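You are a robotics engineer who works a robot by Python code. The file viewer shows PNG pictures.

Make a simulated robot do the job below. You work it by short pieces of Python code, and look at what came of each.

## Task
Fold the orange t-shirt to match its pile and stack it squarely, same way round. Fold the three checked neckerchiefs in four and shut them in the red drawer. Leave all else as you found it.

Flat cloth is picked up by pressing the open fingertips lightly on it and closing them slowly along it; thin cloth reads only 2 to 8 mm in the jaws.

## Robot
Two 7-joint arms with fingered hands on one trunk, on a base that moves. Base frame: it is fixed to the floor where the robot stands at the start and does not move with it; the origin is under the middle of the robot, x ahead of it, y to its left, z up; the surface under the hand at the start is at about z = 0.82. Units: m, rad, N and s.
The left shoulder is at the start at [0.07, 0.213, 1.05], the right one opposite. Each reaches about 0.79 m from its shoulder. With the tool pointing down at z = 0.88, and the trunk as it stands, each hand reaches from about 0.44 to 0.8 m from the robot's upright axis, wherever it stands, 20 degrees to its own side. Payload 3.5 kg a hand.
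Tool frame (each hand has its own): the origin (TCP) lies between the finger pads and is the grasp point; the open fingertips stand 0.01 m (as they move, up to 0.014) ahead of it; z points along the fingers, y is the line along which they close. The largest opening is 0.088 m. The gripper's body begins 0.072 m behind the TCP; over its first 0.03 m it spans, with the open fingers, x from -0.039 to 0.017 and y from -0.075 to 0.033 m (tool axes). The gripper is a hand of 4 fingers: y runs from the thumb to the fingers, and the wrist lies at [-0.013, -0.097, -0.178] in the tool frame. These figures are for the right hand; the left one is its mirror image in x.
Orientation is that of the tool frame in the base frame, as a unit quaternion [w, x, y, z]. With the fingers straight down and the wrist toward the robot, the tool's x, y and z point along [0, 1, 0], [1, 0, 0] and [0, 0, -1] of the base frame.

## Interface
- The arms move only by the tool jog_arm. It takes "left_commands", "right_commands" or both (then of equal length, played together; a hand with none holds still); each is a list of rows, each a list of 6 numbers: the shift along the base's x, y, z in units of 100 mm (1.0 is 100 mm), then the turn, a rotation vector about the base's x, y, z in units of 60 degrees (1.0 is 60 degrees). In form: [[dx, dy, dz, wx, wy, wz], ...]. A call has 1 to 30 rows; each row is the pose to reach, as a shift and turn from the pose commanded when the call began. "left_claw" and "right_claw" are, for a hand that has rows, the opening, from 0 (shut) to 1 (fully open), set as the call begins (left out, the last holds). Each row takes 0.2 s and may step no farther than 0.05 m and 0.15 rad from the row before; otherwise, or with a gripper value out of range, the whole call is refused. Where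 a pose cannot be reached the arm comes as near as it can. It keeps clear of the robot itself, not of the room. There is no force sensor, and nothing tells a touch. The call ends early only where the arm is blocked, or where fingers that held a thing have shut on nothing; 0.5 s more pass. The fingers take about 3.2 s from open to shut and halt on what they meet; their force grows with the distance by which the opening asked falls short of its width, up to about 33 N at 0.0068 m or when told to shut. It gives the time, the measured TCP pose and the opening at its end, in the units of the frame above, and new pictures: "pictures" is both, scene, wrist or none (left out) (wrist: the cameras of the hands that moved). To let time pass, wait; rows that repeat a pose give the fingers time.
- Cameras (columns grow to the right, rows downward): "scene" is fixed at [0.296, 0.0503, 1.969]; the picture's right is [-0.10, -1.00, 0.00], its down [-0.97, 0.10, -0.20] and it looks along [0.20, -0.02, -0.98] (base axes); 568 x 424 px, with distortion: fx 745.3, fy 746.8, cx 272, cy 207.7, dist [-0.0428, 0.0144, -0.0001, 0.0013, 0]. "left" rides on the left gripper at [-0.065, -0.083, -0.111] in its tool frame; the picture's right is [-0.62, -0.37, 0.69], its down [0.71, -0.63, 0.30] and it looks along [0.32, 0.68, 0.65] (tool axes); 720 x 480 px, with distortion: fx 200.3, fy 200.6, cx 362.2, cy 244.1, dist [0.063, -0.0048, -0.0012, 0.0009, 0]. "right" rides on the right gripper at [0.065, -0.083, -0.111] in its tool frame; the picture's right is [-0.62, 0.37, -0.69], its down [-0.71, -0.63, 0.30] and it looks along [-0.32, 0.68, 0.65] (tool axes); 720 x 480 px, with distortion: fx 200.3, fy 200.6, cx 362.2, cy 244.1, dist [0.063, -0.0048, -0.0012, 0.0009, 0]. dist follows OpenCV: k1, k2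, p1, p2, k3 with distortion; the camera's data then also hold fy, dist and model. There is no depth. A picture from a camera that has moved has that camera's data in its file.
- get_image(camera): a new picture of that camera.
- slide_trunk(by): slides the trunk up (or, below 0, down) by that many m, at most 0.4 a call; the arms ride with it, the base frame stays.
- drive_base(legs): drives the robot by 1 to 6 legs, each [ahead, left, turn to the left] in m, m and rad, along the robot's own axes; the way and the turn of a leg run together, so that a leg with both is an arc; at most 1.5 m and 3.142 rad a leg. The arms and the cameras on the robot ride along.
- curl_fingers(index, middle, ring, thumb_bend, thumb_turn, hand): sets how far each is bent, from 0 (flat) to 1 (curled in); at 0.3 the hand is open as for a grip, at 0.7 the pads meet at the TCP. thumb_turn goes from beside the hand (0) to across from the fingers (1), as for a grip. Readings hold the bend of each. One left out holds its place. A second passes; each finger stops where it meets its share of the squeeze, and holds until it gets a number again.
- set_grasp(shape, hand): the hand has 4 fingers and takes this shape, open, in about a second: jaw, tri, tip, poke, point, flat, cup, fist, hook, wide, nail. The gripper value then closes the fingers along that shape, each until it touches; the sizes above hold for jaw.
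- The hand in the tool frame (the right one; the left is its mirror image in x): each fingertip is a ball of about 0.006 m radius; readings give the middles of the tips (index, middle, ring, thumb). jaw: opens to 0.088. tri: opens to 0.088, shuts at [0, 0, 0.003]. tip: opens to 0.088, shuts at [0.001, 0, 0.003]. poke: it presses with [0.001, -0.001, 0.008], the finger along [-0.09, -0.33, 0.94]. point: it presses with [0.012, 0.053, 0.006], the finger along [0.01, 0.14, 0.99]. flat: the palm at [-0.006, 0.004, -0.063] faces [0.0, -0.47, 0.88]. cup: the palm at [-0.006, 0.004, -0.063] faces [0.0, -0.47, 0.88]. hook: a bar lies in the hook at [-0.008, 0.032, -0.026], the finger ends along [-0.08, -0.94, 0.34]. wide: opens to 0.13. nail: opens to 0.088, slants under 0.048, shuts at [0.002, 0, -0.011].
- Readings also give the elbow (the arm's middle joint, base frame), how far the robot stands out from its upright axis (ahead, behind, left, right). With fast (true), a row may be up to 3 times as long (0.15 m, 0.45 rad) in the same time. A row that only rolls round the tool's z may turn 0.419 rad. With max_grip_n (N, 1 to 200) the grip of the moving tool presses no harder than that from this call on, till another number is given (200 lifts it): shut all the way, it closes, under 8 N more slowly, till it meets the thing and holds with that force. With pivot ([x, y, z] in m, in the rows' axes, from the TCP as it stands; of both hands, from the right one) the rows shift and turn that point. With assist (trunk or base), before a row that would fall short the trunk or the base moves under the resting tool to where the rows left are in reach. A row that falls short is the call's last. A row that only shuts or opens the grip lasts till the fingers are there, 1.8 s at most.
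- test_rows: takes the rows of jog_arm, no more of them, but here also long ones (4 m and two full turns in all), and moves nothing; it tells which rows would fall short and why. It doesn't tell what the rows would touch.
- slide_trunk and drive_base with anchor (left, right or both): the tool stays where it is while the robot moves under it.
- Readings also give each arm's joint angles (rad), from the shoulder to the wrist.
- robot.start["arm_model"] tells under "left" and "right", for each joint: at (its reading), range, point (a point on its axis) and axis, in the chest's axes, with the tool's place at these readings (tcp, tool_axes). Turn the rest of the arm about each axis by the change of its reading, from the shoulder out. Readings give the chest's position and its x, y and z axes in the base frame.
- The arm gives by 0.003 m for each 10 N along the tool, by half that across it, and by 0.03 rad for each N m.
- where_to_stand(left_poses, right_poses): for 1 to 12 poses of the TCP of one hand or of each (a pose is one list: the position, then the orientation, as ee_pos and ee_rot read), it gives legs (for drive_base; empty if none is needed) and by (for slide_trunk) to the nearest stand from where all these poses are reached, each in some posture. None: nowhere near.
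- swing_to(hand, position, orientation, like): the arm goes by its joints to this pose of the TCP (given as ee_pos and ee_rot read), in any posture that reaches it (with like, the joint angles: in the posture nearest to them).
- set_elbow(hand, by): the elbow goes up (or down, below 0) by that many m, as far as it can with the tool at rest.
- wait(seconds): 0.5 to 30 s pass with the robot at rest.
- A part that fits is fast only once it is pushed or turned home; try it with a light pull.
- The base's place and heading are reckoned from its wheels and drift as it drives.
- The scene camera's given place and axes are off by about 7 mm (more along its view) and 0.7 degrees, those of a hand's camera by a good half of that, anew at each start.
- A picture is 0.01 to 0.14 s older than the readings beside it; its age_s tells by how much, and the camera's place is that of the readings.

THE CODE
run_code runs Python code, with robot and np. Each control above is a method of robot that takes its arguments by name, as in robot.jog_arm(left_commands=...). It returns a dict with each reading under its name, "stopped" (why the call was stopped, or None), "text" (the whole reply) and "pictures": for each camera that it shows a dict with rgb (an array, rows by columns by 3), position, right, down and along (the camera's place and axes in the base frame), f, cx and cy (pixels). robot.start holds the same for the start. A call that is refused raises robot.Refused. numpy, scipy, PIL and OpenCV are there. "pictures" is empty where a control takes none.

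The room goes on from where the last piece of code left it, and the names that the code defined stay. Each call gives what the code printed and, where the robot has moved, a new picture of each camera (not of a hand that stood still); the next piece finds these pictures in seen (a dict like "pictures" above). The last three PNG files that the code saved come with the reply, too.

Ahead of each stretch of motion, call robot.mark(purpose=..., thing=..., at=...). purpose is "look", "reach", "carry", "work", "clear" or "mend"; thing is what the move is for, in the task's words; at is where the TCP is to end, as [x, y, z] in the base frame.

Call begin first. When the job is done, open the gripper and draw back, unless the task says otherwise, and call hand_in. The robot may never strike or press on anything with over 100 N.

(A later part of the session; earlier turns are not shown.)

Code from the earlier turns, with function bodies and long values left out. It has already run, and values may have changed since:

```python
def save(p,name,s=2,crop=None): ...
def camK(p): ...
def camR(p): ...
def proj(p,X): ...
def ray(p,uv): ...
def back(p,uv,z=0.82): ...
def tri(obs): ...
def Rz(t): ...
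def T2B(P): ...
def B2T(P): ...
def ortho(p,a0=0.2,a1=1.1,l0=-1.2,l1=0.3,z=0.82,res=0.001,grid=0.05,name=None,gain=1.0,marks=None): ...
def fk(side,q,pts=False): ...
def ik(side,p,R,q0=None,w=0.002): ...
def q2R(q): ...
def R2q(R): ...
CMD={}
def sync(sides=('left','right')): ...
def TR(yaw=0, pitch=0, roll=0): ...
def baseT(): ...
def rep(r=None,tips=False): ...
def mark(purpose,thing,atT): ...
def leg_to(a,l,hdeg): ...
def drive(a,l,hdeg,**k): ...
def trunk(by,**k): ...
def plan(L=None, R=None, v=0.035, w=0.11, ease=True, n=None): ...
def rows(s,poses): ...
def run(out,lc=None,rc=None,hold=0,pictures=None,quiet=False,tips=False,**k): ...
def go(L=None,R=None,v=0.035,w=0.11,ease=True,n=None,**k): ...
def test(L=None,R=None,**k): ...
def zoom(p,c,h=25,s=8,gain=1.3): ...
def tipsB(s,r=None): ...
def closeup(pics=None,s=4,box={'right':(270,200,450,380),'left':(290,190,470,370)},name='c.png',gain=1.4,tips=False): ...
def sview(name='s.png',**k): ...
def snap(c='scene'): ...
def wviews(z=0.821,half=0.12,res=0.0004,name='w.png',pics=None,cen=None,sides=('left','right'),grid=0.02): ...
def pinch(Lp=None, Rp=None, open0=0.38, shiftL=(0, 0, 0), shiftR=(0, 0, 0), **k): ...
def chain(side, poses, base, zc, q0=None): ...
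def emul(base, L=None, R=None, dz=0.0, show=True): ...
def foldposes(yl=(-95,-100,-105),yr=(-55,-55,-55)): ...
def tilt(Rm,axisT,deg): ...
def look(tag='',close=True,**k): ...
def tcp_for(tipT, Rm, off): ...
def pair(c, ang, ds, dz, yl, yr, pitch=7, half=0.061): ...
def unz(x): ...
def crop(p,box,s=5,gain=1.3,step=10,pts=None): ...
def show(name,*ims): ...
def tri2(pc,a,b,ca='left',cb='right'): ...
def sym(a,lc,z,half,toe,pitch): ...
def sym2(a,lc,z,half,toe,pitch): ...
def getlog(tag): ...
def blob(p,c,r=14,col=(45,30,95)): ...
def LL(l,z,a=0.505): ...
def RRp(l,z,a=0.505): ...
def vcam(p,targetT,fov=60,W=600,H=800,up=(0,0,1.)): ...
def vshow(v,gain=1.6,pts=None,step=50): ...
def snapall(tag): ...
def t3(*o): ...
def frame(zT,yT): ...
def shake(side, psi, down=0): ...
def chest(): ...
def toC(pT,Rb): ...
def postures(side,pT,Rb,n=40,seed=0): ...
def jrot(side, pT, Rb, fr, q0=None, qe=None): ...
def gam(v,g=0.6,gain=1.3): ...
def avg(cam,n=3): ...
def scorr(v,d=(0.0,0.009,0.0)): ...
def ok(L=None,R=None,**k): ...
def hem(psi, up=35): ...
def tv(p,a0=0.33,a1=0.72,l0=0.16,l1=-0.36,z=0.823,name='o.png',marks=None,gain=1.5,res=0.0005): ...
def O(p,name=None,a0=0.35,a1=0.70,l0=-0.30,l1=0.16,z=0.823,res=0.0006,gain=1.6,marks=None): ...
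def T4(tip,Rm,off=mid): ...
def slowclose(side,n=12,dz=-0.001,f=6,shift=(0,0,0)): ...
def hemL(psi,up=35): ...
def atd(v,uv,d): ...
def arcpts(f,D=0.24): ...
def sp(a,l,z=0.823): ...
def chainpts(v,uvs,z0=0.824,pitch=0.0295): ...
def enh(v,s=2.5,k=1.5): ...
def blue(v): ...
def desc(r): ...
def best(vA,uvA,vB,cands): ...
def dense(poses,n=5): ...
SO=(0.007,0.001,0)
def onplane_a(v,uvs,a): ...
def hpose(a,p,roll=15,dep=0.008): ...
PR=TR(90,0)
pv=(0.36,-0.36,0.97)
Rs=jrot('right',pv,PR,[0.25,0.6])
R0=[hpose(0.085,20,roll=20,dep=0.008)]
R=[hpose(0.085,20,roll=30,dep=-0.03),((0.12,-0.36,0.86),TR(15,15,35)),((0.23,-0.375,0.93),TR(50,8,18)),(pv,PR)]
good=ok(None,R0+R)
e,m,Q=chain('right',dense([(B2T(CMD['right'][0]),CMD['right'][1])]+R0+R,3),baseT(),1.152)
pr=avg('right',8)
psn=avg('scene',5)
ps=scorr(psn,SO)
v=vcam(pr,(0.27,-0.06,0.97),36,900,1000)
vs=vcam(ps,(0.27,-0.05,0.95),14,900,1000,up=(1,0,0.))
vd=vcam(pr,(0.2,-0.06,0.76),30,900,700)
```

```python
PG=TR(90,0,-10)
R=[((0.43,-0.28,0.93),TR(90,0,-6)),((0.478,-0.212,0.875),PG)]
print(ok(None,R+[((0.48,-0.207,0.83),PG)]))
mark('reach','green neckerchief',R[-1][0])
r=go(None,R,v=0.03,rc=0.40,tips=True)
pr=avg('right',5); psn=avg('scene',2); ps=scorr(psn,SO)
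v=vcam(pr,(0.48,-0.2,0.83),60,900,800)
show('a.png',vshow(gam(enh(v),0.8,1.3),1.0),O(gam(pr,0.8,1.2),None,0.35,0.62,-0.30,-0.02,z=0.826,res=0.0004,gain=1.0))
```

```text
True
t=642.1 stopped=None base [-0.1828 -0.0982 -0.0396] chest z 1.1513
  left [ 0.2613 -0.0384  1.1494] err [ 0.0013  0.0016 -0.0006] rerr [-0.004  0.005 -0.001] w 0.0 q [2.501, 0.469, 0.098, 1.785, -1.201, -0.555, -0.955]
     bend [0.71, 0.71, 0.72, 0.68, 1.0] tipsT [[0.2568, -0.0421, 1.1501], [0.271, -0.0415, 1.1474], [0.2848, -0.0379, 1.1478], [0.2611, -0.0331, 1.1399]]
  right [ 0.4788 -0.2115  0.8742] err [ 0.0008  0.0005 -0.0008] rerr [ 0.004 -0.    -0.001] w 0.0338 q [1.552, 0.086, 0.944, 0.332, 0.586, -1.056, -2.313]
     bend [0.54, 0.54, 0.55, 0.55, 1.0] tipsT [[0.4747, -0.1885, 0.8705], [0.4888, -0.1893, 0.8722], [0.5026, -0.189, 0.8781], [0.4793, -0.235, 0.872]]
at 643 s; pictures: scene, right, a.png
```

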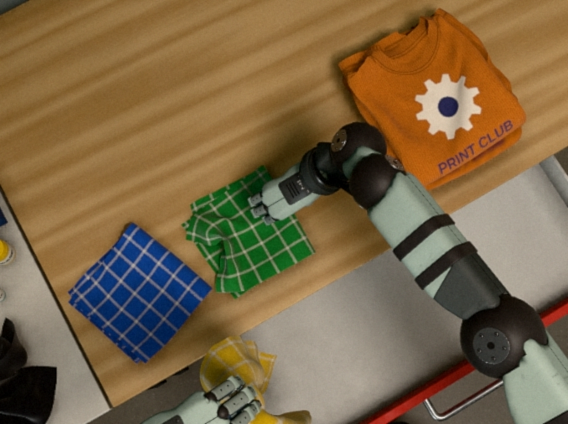

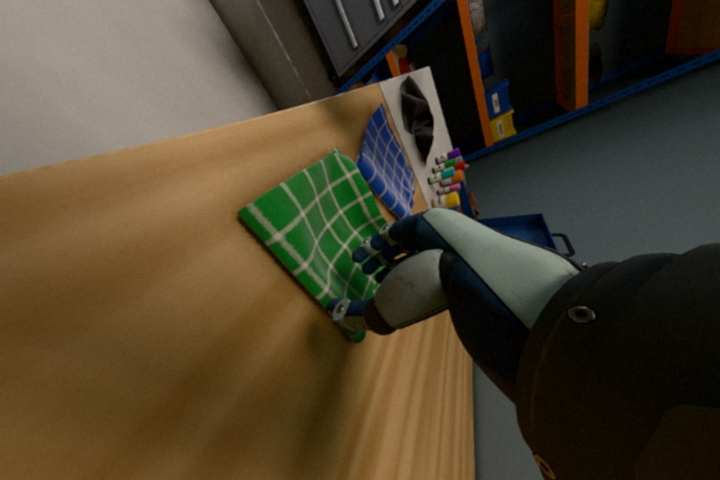

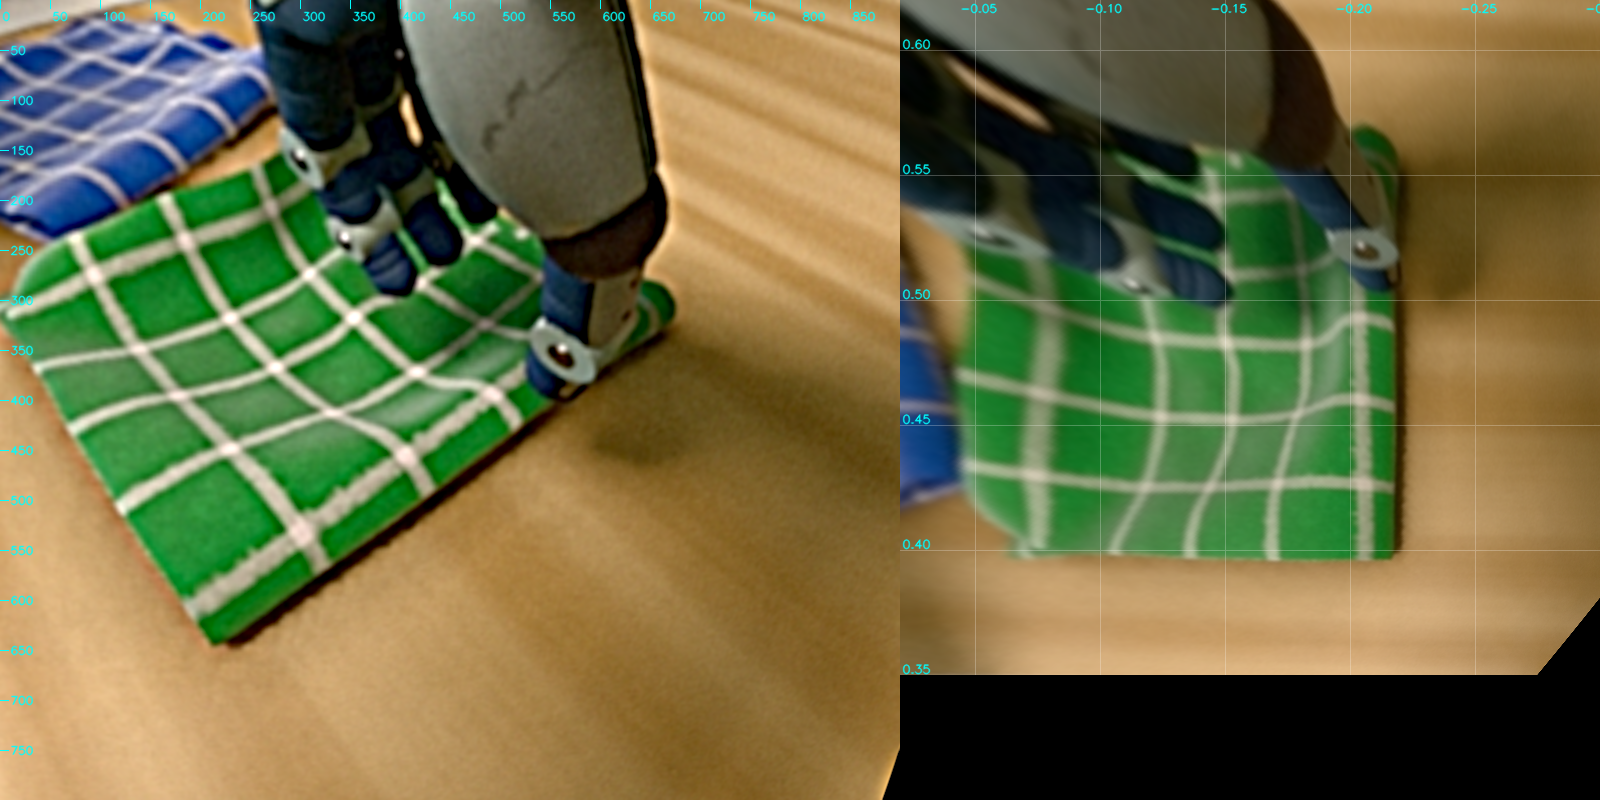

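```python
PG=TR(90,4,-10)
R=[((0.476,-0.2075,0.85),PG),((0.476,-0.2075,0.8325),PG)]
mark('reach','green neckerchief',R[-1][0])
r=go(None,R,v=0.015,tips=True)
r=slowclose('right',n=9,dz=0.0,f=14,shift=(0,0.015,0))
mark('carry','green neckerchief',(0.47,-0.19,0.885))
r=go(None,[((0.47,-0.19,0.885),PG)],v=0.018)
pr=avg('right',4)
v=vcam(pr,(0.47,-0.18,0.855),65,900,800)
show('a.png',vshow(gam(enh(v),0.8,1.3),1.0))
```

```text
t=644.4 stopped=None base [-0.1829 -0.0983 -0.0396] chest z 1.1515
  left [ 0.26   -0.0382  1.1499] err [ 0.      0.0018 -0.0001] rerr [-0.004  0.004 -0.003] w 0.0 q [2.499, 0.469, 0.098, 1.782, -1.201, -0.555, -0.955]
     bend [0.71, 0.71, 0.72, 0.68, 1.0] tipsT [[0.2555, -0.0419, 1.1506], [0.2698, -0.0413, 1.1479], [0.2836, -0.0377, 1.1483], [0.2599, -0.0329, 1.1404]]
  right [ 0.4768 -0.2086  0.8364] err [ 0.0008 -0.0011  0.0039] rerr [-0.001 -0.004 -0.001] w 0.0344 q [1.422, 0.073, 0.878, 0.223, 0.286, -1.126, -2.121]
     bend [0.54, 0.54, 0.55, 0.53, 1.0] tipsT [[0.4727, -0.1855, 0.8342], [0.4868, -0.1863, 0.8359], [0.5006, -0.1864, 0.8418], [0.4773, -0.232, 0.8326]]
t=646.8 stopped=None base [-0.1828 -0.0982 -0.0396] chest z 1.1521
  left [ 0.2607 -0.0389  1.1497] err [ 0.0007  0.0011 -0.0003] rerr [-0.002  0.006 -0.001] w 0.0 q [2.496, 0.469, 0.099, 1.782, -1.201, -0.555, -0.956]
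     bend [0.71, 0.71, 0.72, 0.68, 1.0] tipsT [[0.2562, -0.0426, 1.1504], [0.2705, -0.0421, 1.1476], [0.2843, -0.0384, 1.148], [0.2605, -0.0336, 1.1402]]
  right [ 0.4781 -0.1947  0.8361] err [ 0.0021 -0.0022  0.0036] rerr [-0.001 -0.004 -0.001] w 0.0 q [1.449, 0.094, 0.822, 0.332, 0.141, -1.063, -1.97]
     bend [0.71, 0.72, 0.72, 0.65, 1.0] tipsT [[0.4746, -0.195, 0.8336], [0.4866, -0.1949, 0.8343], [0.5009, -0.1961, 0.8405], [0.4805, -0.2076, 0.8323]]
t=648.9 stopped=None base [-0.1828 -0.0982 -0.0396] chest z 1.152
  left [ 0.2615 -0.0384  1.1494] err [ 0.0015  0.0016 -0.0006] rerr [-0.004  0.006 -0.003] w 0.0 q [2.499, 0.469, 0.098, 1.785, -1.201, -0.555, -0.958]
  right [ 0.4716 -0.1896  0.8841] err [ 0.0016  0.0004 -0.0009] rerr [-0.     0.     0.001] w 0.0 q [1.646, 0.22, 0.855, 0.682, 0.227, -0.935, -1.972]
at 651 s; pictures: scene, right, a.png
```

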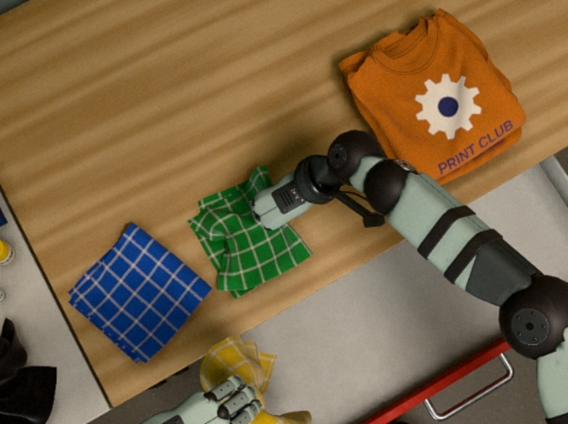

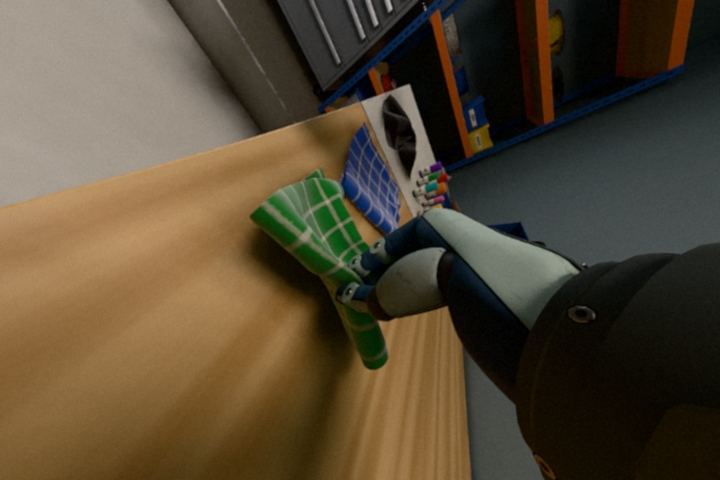

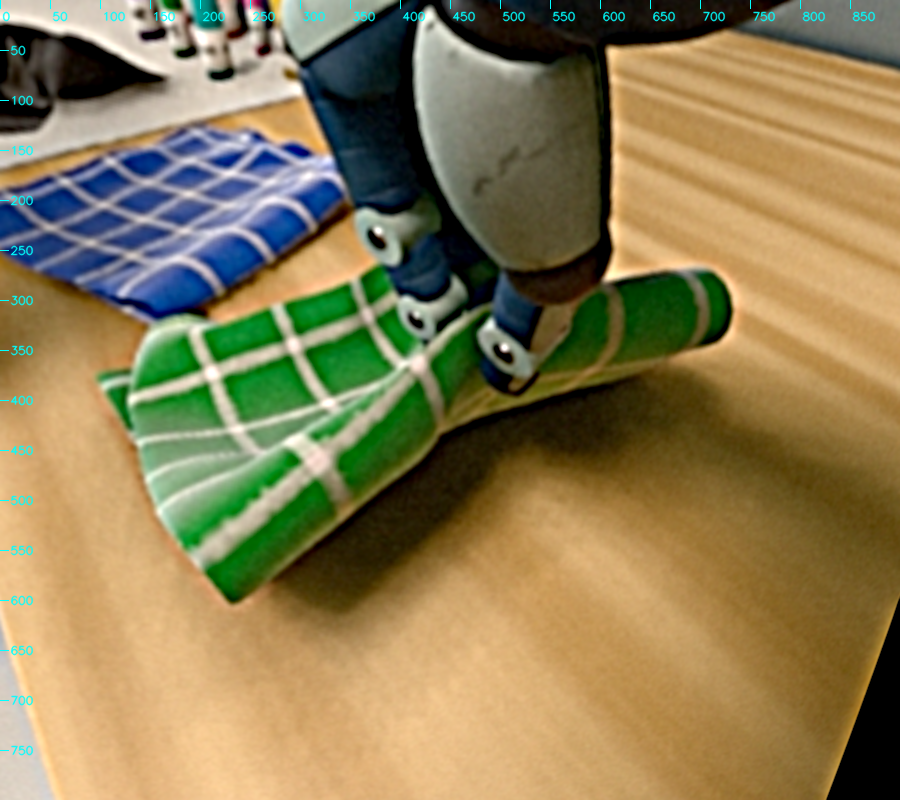

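```python
PG2=TR(90,0,0)
R=[((0.455,-0.19,0.96),TR(90,3,-7)),((0.37,-0.24,1.005),TR(90,2,-3)),((0.265,-0.33,0.98),PG2),((0.243,-0.415,0.915),PG2)]
rest=[((0.243,-0.46,0.86),PG2),((0.243,-0.53,0.80),PG2),((0.243,-0.57,0.755),PG2)]
good=ok(None,R+rest); print(good)
if good:
    mark('carry','green neckerchief',R[-1][0])
    r=go(None,R,v=0.03)
    pr=avg('right',4); pl=avg('left',4); psn=avg('scene',3); ps=scorr(psn,SO)
    c=(0.243,-0.41,0.84)
    show('a.png',vshow(gam(enh(vcam(pr,c,60,700,700)),0.8,1.3),1.0),vshow(gam(enh(vcam(ps,c,12,700,700,up=(1,0,0.))),0.8,1.2),1.0),vshow(gam(enh(vcam(pl,c,30,600,700)),0.8,1.3),1.0))
```

```text
True
t=659.7 stopped=None base [-0.1828 -0.0982 -0.0396] chest z 1.1513
  left [ 0.2613 -0.0396  1.1495] err [ 0.0013  0.0004 -0.0005] rerr [-0.002  0.006 -0.001] w 0.0 q [2.498, 0.469, 0.099, 1.78, -1.201, -0.555, -0.953]
  right [ 0.2443 -0.4155  0.9146] err [ 0.0013 -0.0005 -0.0004] rerr [-0.002  0.002 -0.003] w 0.0 q [2.295, 1.075, 0.538, 1.698, 0.726, -0.803, -2.4]
at 661 s; pictures: scene, right, a.png
```

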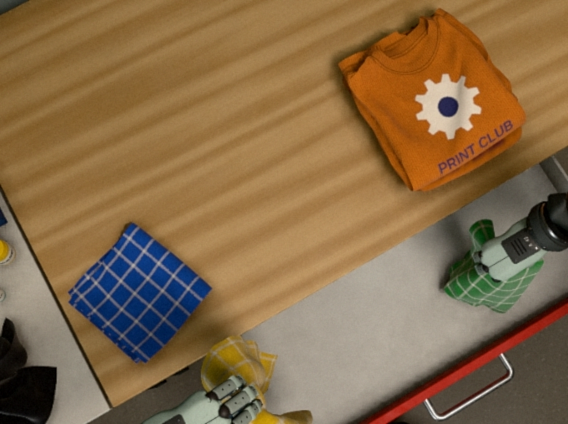

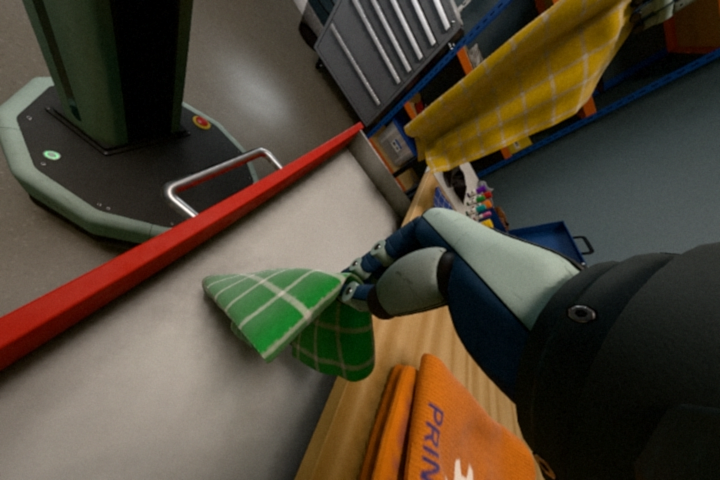

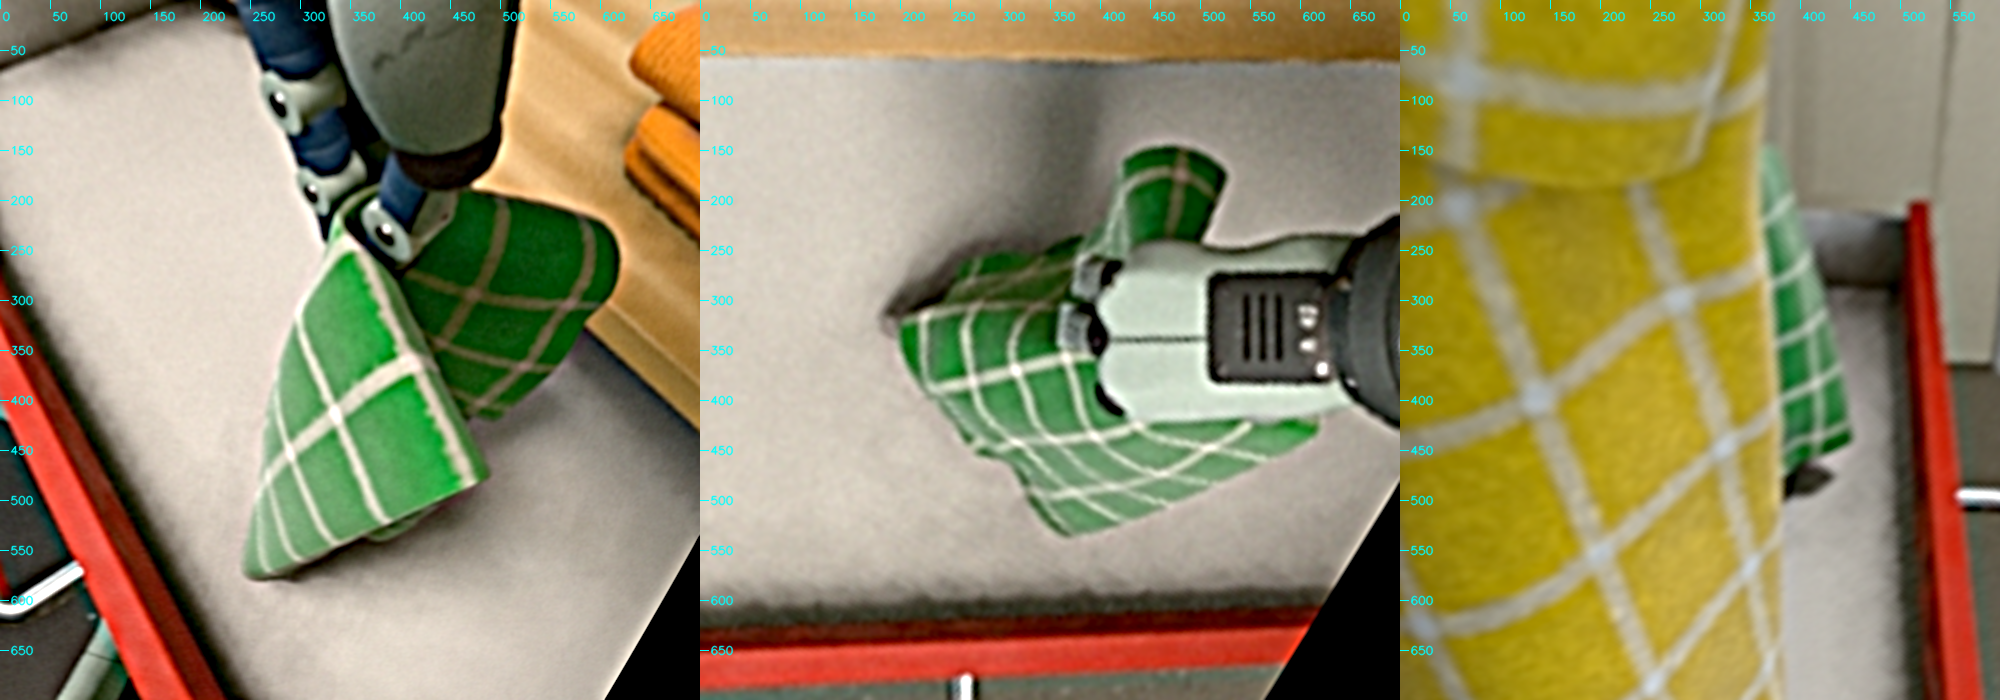

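```python
R=[((0.246,-0.54,0.915),TR(90,-12)),((0.248,-0.58,0.895),TR(90,-20)),((0.248,-0.57,0.865),TR(90,-22)),((0.248,-0.53,0.825),TR(90,-25))]
rest=[((0.248,-0.485,0.788),TR(90,-25)),((0.248,-0.455,0.762),TR(90,-25))]
good=ok(None,R+rest); print(good)
if good:
    mark('carry','green neckerchief',R[-1][0])
    r=go(None,R,v=0.022)
    pr=avg('right',4); psn=avg('scene',3); ps=scorr(psn,SO)
    c=(0.245,-0.55,0.78)
    show('a.png',vshow(gam(enh(vcam(pr,c,75,800,800)),0.8,1.3),1.0),vshow(gam(enh(vcam(ps,c,12,700,800,up=(1,0,0.))),0.8,1.2),1.0))
```

```text
True
t=664.7 stopped=None base [-0.1828 -0.0982 -0.0396] chest z 1.1509
  left [ 0.2611 -0.0396  1.1495] err [ 0.0011  0.0004 -0.0005] rerr [-0.002  0.006 -0.001] w 0.0 q [2.499, 0.469, 0.099, 1.78, -1.201, -0.557, -0.953]
  right [ 0.2492 -0.53    0.8249] err [ 0.0012  0.     -0.0001] rerr [ 0.001 -0.004 -0.002] w 0.0 q [2.131, 0.922, 0.349, 1.532, 0.693, -0.527, -2.543]
at 668 s; pictures: scene, right, a.png
```

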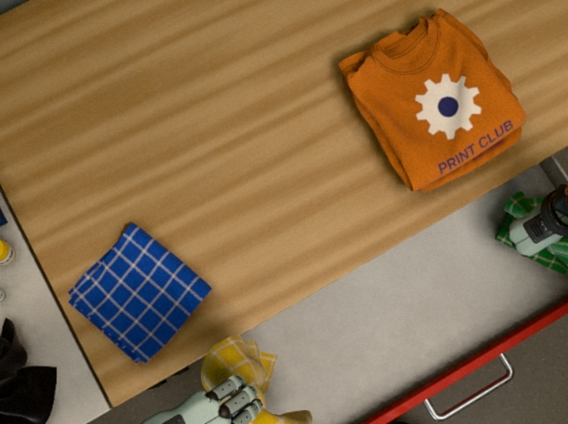

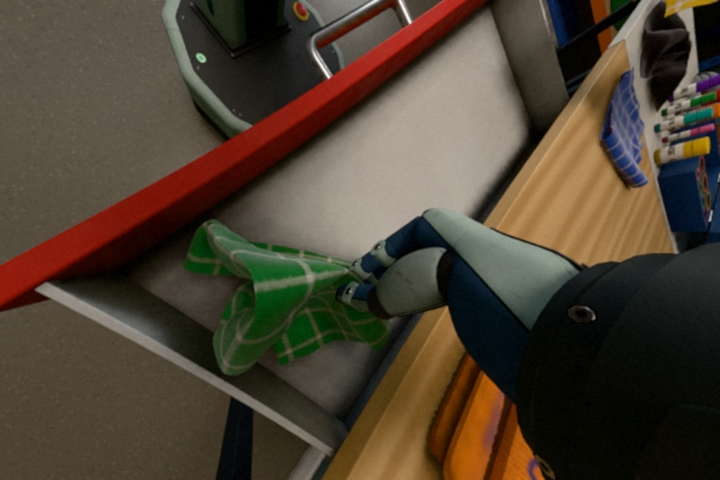

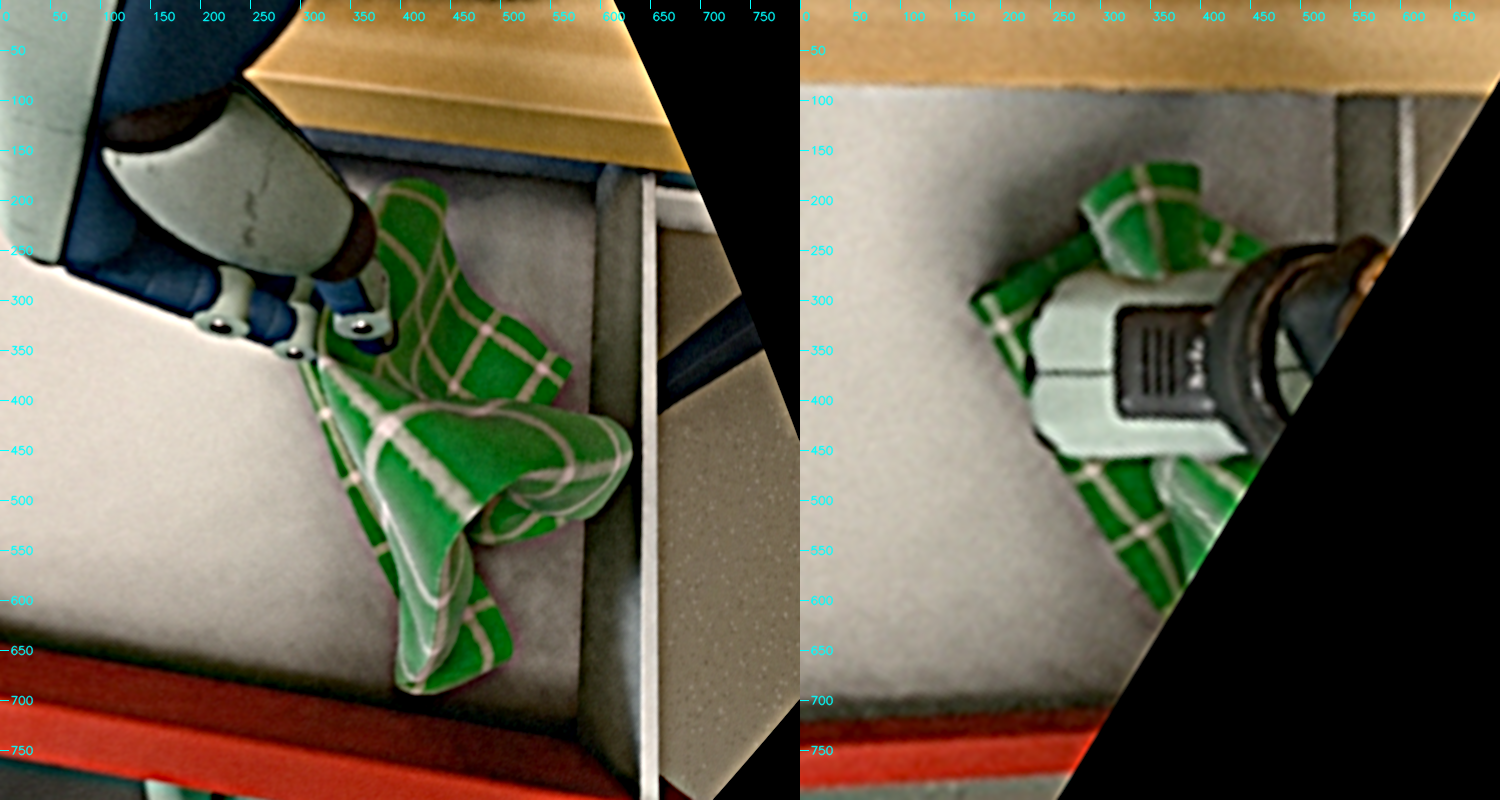

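```python
R=[((0.25,-0.485,0.80),TR(90,-25)),((0.252,-0.445,0.775),TR(90,-25))]
mark('carry','green neckerchief',R[-1][0])
r=go(None,R,v=0.018)
pr=avg('right',4); psn=avg('scene',3); ps=scorr(psn,SO)
k=dict(a0=0.10,a1=0.38,l0=-0.66,l1=-0.36,z=0.745,res=0.0004)
show('a.png',O(gam(pr,0.8,1.3),None,gain=1.0,**k),O(ps,None,gain=1.3,**k))
```

```text
t=670.9 stopped=None base [-0.1828 -0.0982 -0.0396] chest z 1.1522
  left [ 0.2611 -0.0394  1.1495] err [ 0.0011  0.0006 -0.0005] rerr [-0.002  0.006 -0.001] w 0.0 q [2.496, 0.469, 0.098, 1.782, -1.201, -0.555, -0.956]
  right [ 0.2525 -0.4442  0.7744] err [ 0.0005  0.0008 -0.0006] rerr [-0.001 -0.001 -0.001] w 0.0 q [1.915, 0.815, 0.513, 1.627, 0.604, -0.337, -2.335]
at 674 s; pictures: scene, right, a.png
```

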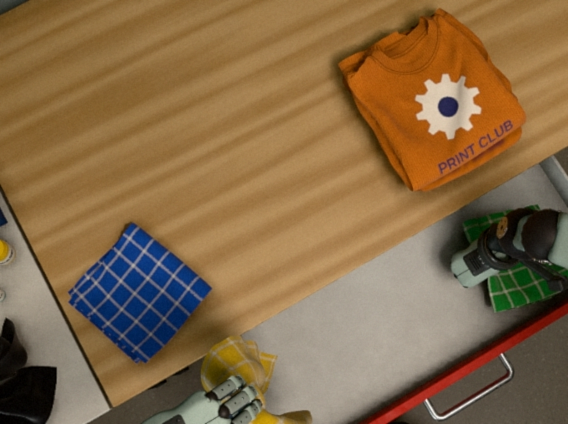

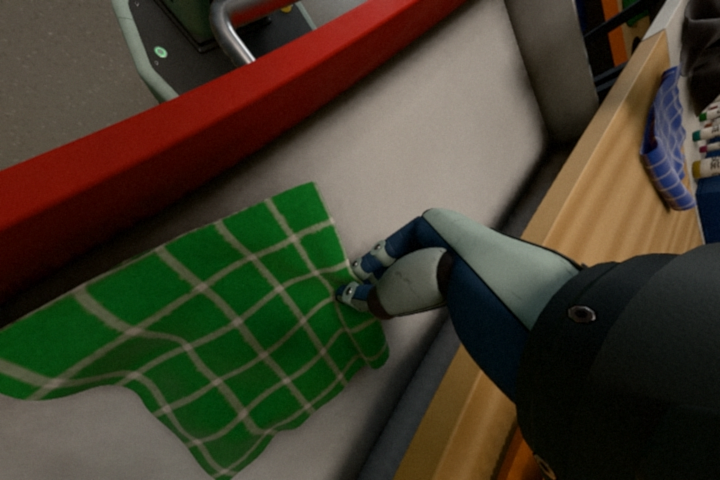

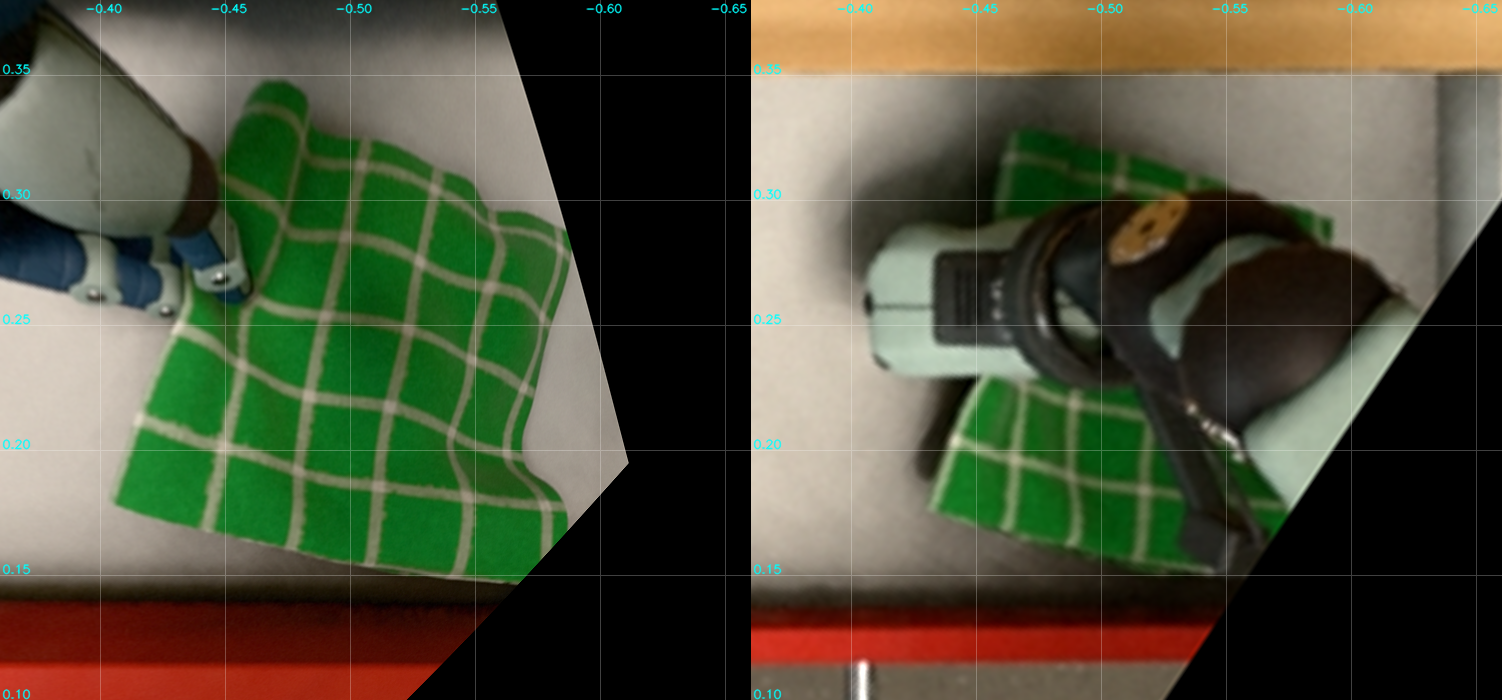

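```python
R=[((0.258,-0.41,0.768),TR(98,-25))]
print(ok(None,R))
mark('carry','green neckerchief',R[-1][0])
r=go(None,R,v=0.012)
pr=avg('right',4); psn=avg('scene',3); ps=scorr(psn,SO)
k=dict(a0=0.10,a1=0.38,l0=-0.64,l1=-0.34,z=0.745,res=0.0004)
show('a.png',O(gam(pr,0.8,1.3),None,gain=1.0,**k),O(ps,None,gain=1.3,**k))
```

```text
True
t=680.3 stopped=None base [-0.1828 -0.0982 -0.0396] chest z 1.1522
  left [ 0.2613 -0.0392  1.1495] err [ 0.0013  0.0008 -0.0005] rerr [-0.002  0.006 -0.001] w 0.0 q [2.496, 0.469, 0.098, 1.782, -1.201, -0.555, -0.956]
  right [ 0.2587 -0.4102  0.7673] err [ 0.0007 -0.0002 -0.0007] rerr [-0.001  0.003 -0.002] w 0.0 q [1.878, 0.714, 0.529, 1.63, 0.578, -0.337, -2.368]
at 682 s; pictures: scene, right, a.png
```

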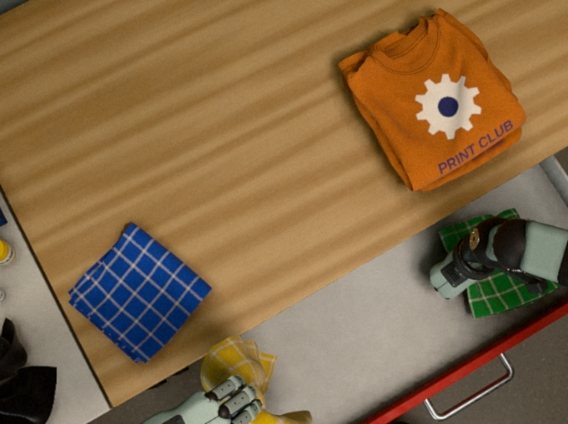

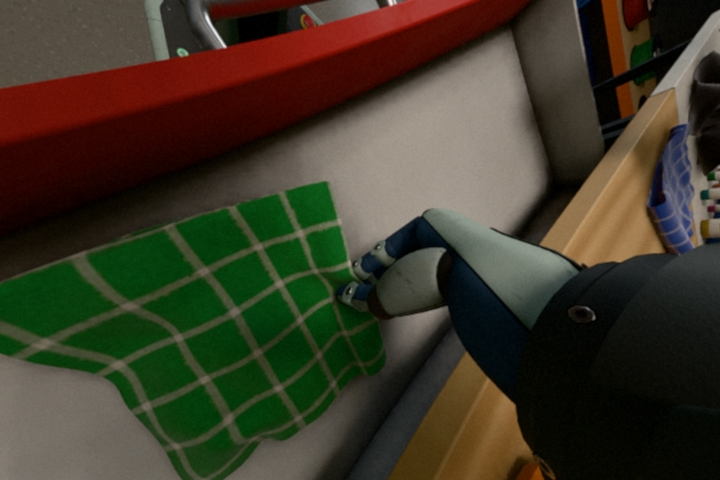

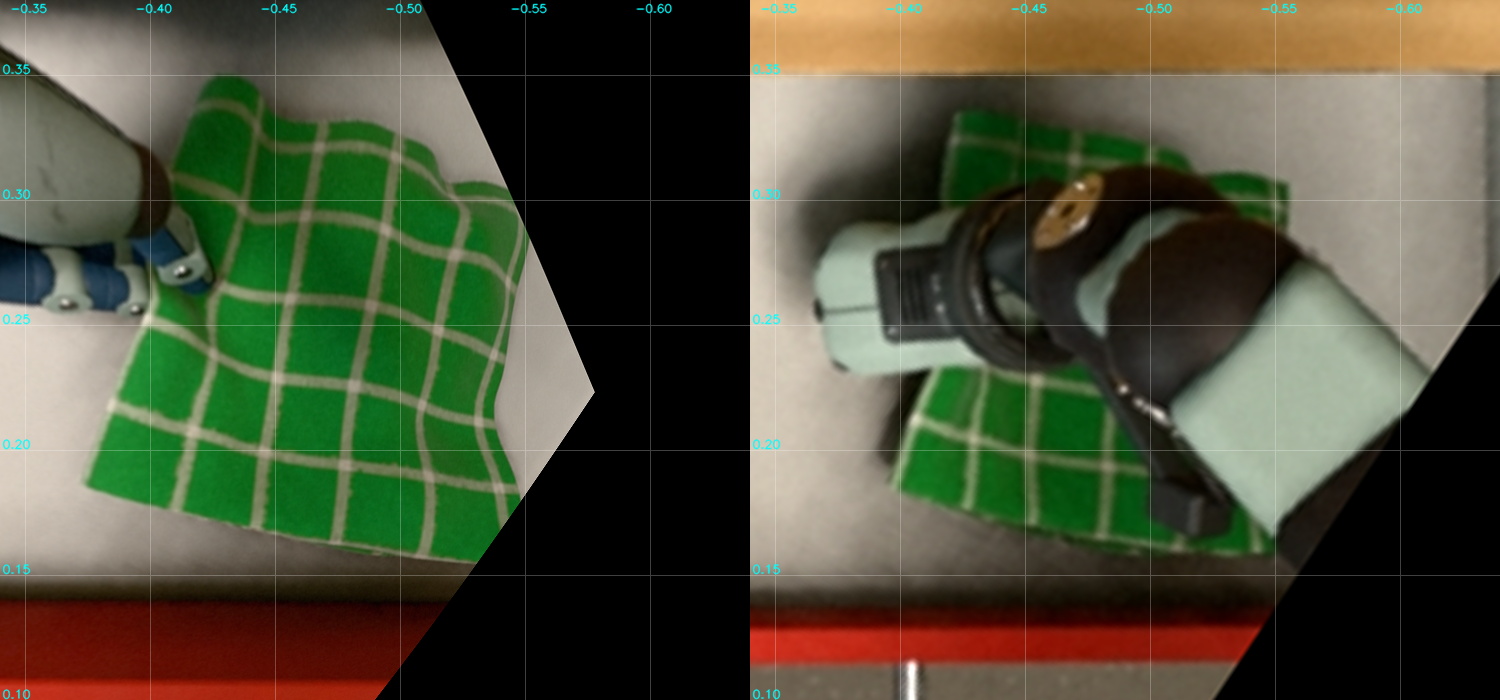

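```python
R=[((0.255,-0.44,0.83),TR(97,-27)),((0.25,-0.49,0.905),TR(96,-30)),((0.25,-0.565,0.93),TR(96,-33))]
good=ok(None,R); print(good)
if good:
    mark('mend','green neckerchief',R[-1][0])
    r=go(None,R,v=0.025)
    pr=avg('right',4); psn=avg('scene',3); ps=scorr(psn,SO); pl=avg('left',3)
    c=(0.25,-0.56,0.84)
    show('a.png',vshow(gam(enh(vcam(pr,c,60,800,800,up=(1,0,0.))),0.8,1.3),1.0),vshow(gam(enh(vcam(ps,c,12,600,800,up=(1,0,0.))),0.8,1.2),1.0),vshow(gam(enh(vcam(pl,c,24,500,800)),0.8,1.3),1.0))
```

```text
True
t=685.2 stopped=None base [-0.1828 -0.0982 -0.0396] chest z 1.1508
  left [ 0.2613 -0.0397  1.1494] err [ 0.0013  0.0003 -0.0006] rerr [-0.002  0.006 -0.003] w 0.0 q [2.499, 0.469, 0.099, 1.78, -1.201, -0.557, -0.951]
  right [ 0.2511 -0.5648  0.9289] err [ 0.0011  0.0002 -0.0011] rerr [-0.003  0.001  0.001] w 0.0 q [2.443, 0.843, 0.243, 1.564, 0.939, -0.597, -2.716]
at 690 s; pictures: scene, right, a.png
```

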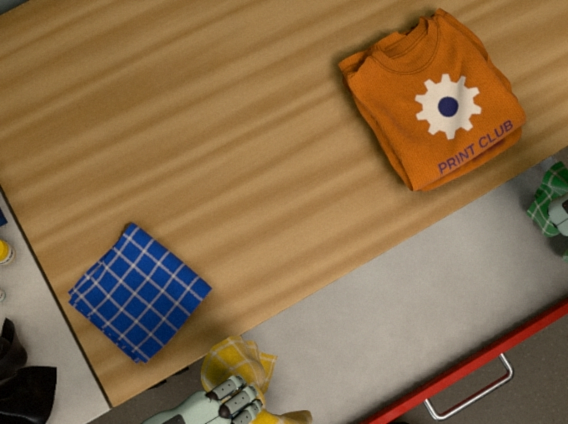

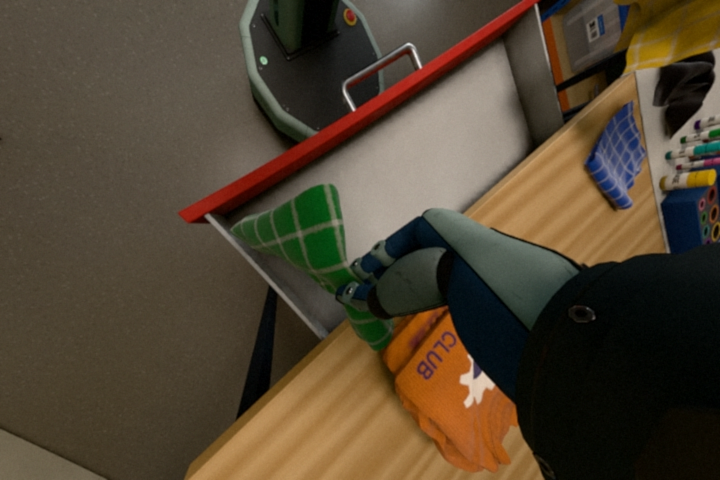

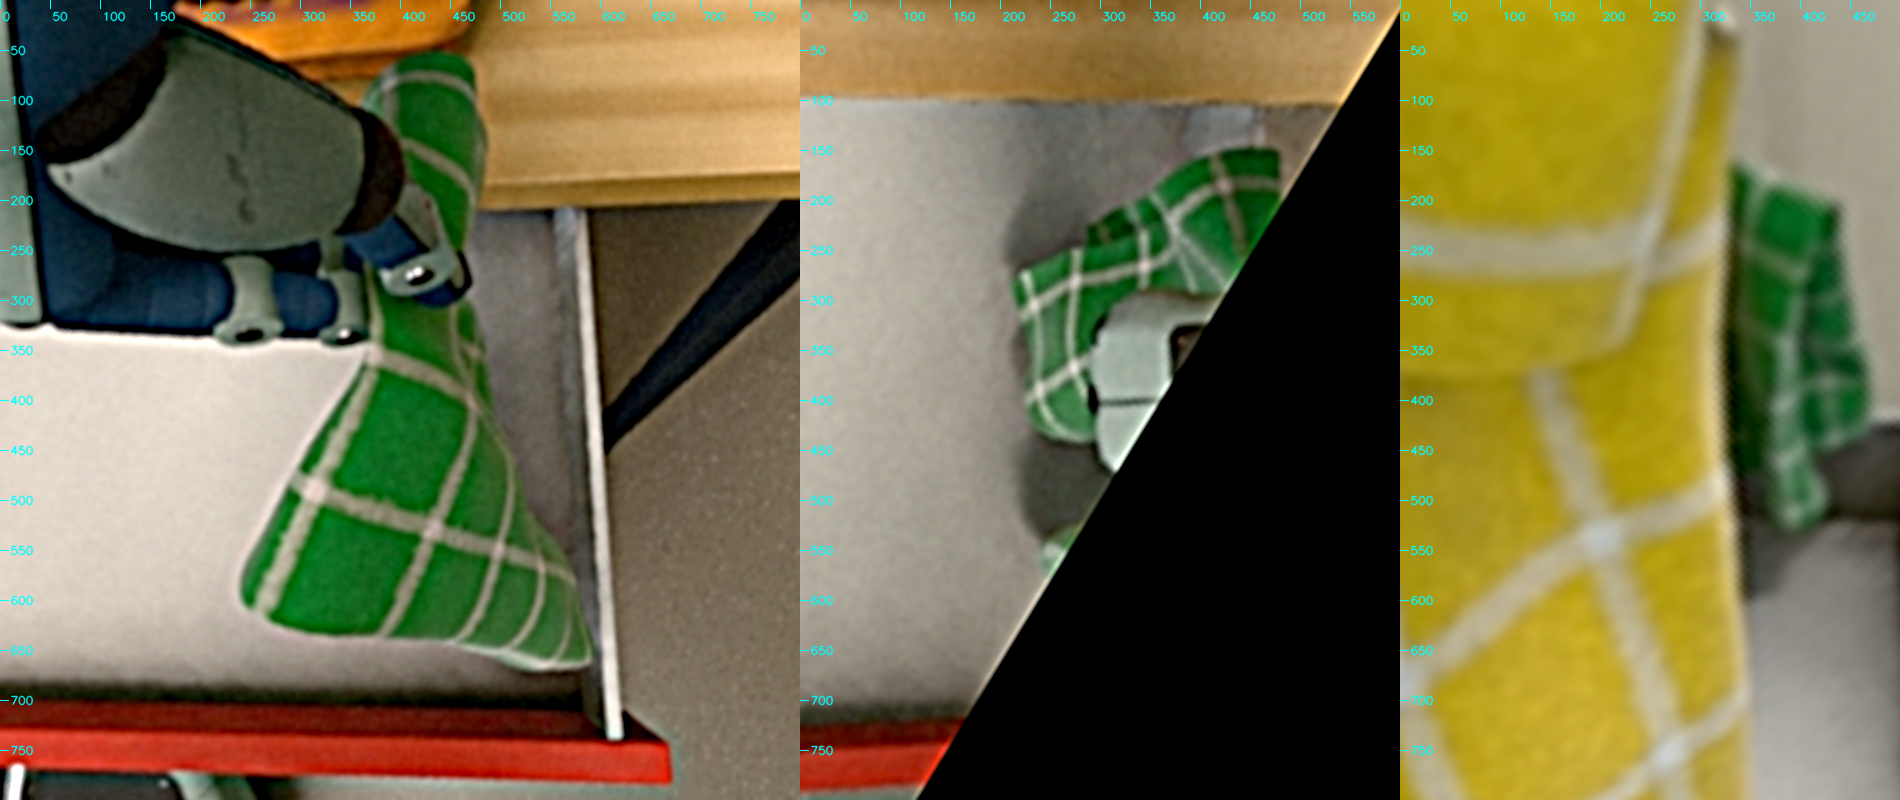

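```python
vL=vcam(pl,c,24,500,800)
def onplane_l(v,uvs,l):
    o=B2T(v['position']); out=[]
    for uv in uvs:
        d=B2T(ray(v,uv)[0]); out.append(o+d*(l-o[1])/d[1])
    return np.round(np.array(out),4)
print('hem',onplane_l(vL,[(400,528)],-0.558),'near corner',onplane_l(vL,[(460,440)],-0.62))
print('wall top, floor junction',onplane_l(vL,[(485,415),(485,520)],-0.637), B2T(pl['position']))
vR=vcam(pr,c,60,800,800,up=(1,0,0.))
print(B2T(pr['position']),'wall top from right cam',B2T(back(vR,[(590,400)],0.79)))
print(t3((vL,(460,440)),(vR,(590,660))))
```

```text
hem [[ 0.1892 -0.558   0.7857]] near corner [[ 0.1644 -0.62    0.7938]]
wall top, floor junction [[ 0.1535 -0.637   0.7975]
 [ 0.1505 -0.637   0.7446]] [0.1966 0.0969 1.1758]
[ 0.1869 -0.5808  1.0691] wall top from right cam [[ 0.2618 -0.6335  0.79  ]]
[ 0.163  -0.6262  0.7906] [0.0011 0.0011] dist to hands [0.695 0.175]
[ 0.163  -0.6262  0.7906]
at 690 s; pictures: none, as the robot has not moved
```

```python
R=[((0.252,-0.562,0.897),TR(96,-33)),((0.252,-0.53,0.882),TR(96,-33)),((0.252,-0.49,0.86),TR(96,-32)),((0.252,-0.45,0.82),TR(96,-30)),((0.252,-0.422,0.785),TR(96,-27)),((0.252,-0.412,0.766),TR(96,-25))]
good=ok(None,R); print(good)
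if good:
    mark('mend','green neckerchief',R[-1][0])
    r=go(None,R,v=0.02)
    pr=avg('right',4); psn=avg('scene',3); ps=scorr(psn,SO)
    k=dict(a0=0.10,a1=0.38,l0=-0.64,l1=-0.34,z=0.745,res=0.0004)
    show('a.png',O(gam(pr,0.8,1.3),None,gain=1.0,**k),O(ps,None,gain=1.3,**k))
```

```text
True
t=693.9 stopped=None base [-0.1828 -0.0982 -0.0396] chest z 1.152
  left [ 0.2613 -0.0392  1.1494] err [ 0.0013  0.0008 -0.0006] rerr [-0.002  0.006 -0.003] w 0.0 q [2.498, 0.469, 0.098, 1.782, -1.201, -0.555, -0.955]
  right [ 0.2533 -0.4123  0.7654] err [ 0.0013 -0.0003 -0.0006] rerr [-0.001  0.001 -0.003] w 0.0 q [1.874, 0.744, 0.543, 1.651, 0.592, -0.311, -2.349]
at 697 s; pictures: scene, right, a.png
```

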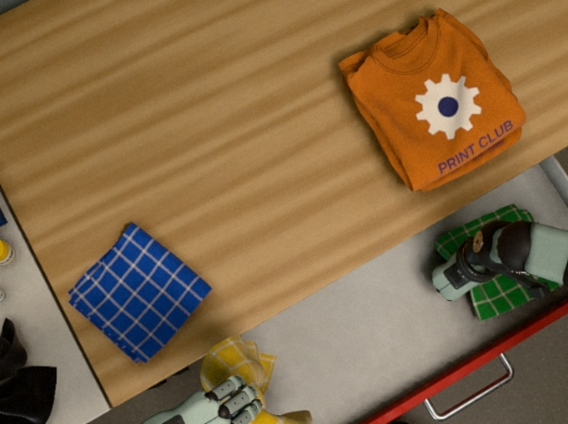

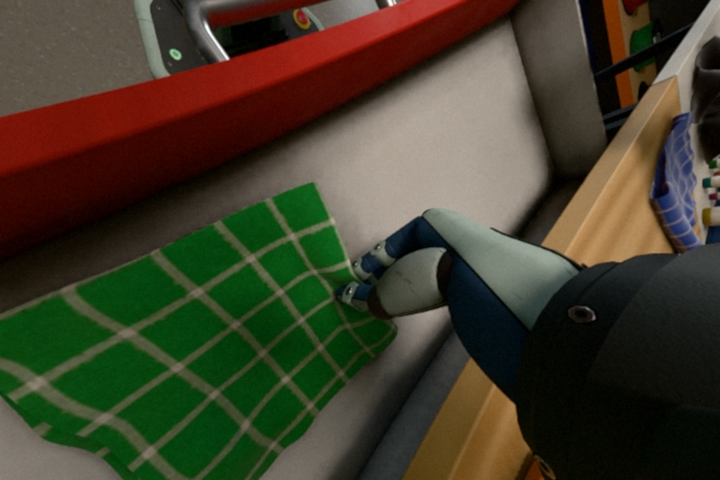

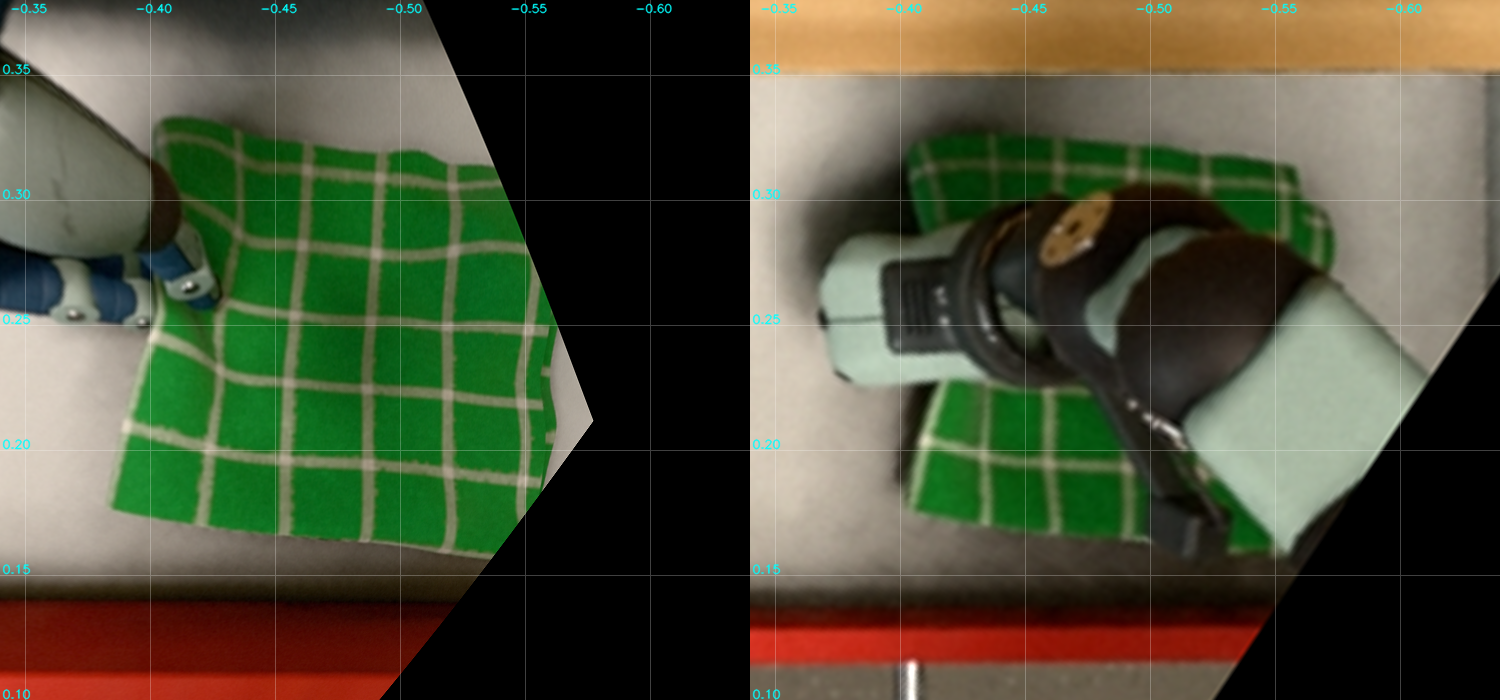

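```python
mark('clear','green neckerchief',(0.25,-0.50,0.92))
r=go(None,[((0.252,-0.402,0.771),TR(96,-22))],n=6,ease=False,rc=0.36,quiet=True)
R=[((0.252,-0.385,0.80),TR(95,-16)),((0.25,-0.42,0.88),TR(92,-8)),((0.24,-0.52,0.93),TR(90,0))]
L=[((0.257,-0.06,1.14),TR(-90,41)),((0.248,-0.16,1.09),TR(-90,38)),((0.24,-0.285,1.01),TR(-90,35))]
good=ok(L,R); print(good)
if good:
    mark('carry','yellow neckerchief',L[-1][0])
    r=go(L,R,v=0.03)
    pr=avg('right',4); psn=avg('scene',3); ps=scorr(psn,SO); pl=avg('left',3)
    k=dict(a0=0.10,a1=0.38,l0=-0.64,l1=-0.2,z=0.745,res=0.0005)
    show('a.png',O(gam(pr,0.8,1.3),None,gain=1.0,**k),O(ps,None,gain=1.3,**k))
    show('b.png',vshow(gam(enh(vcam(pr,(0.24,-0.3,0.85),60,800,900)),0.8,1.3),1.0))
```

```text
True
t=703.6 stopped=None base [-0.1828 -0.0982 -0.0396] chest z 1.1519
  left [ 0.2412 -0.2854  1.0088] err [ 0.0012 -0.0004 -0.0012] rerr [ 0.001  0.001 -0.002] w 0.0 q [2.166, -0.141, 0.429, 1.651, -0.881, 0.012, -1.028]
  right [ 0.2408 -0.5199  0.9293] err [ 0.0008  0.0001 -0.0007] rerr [-0.004  0.003  0.003] w 0.0315 q [2.374, 1.025, 0.297, 1.382, 0.815, -1.089, -2.717]
at 708 s; pictures: scene, right, left, a.png, b.png
```

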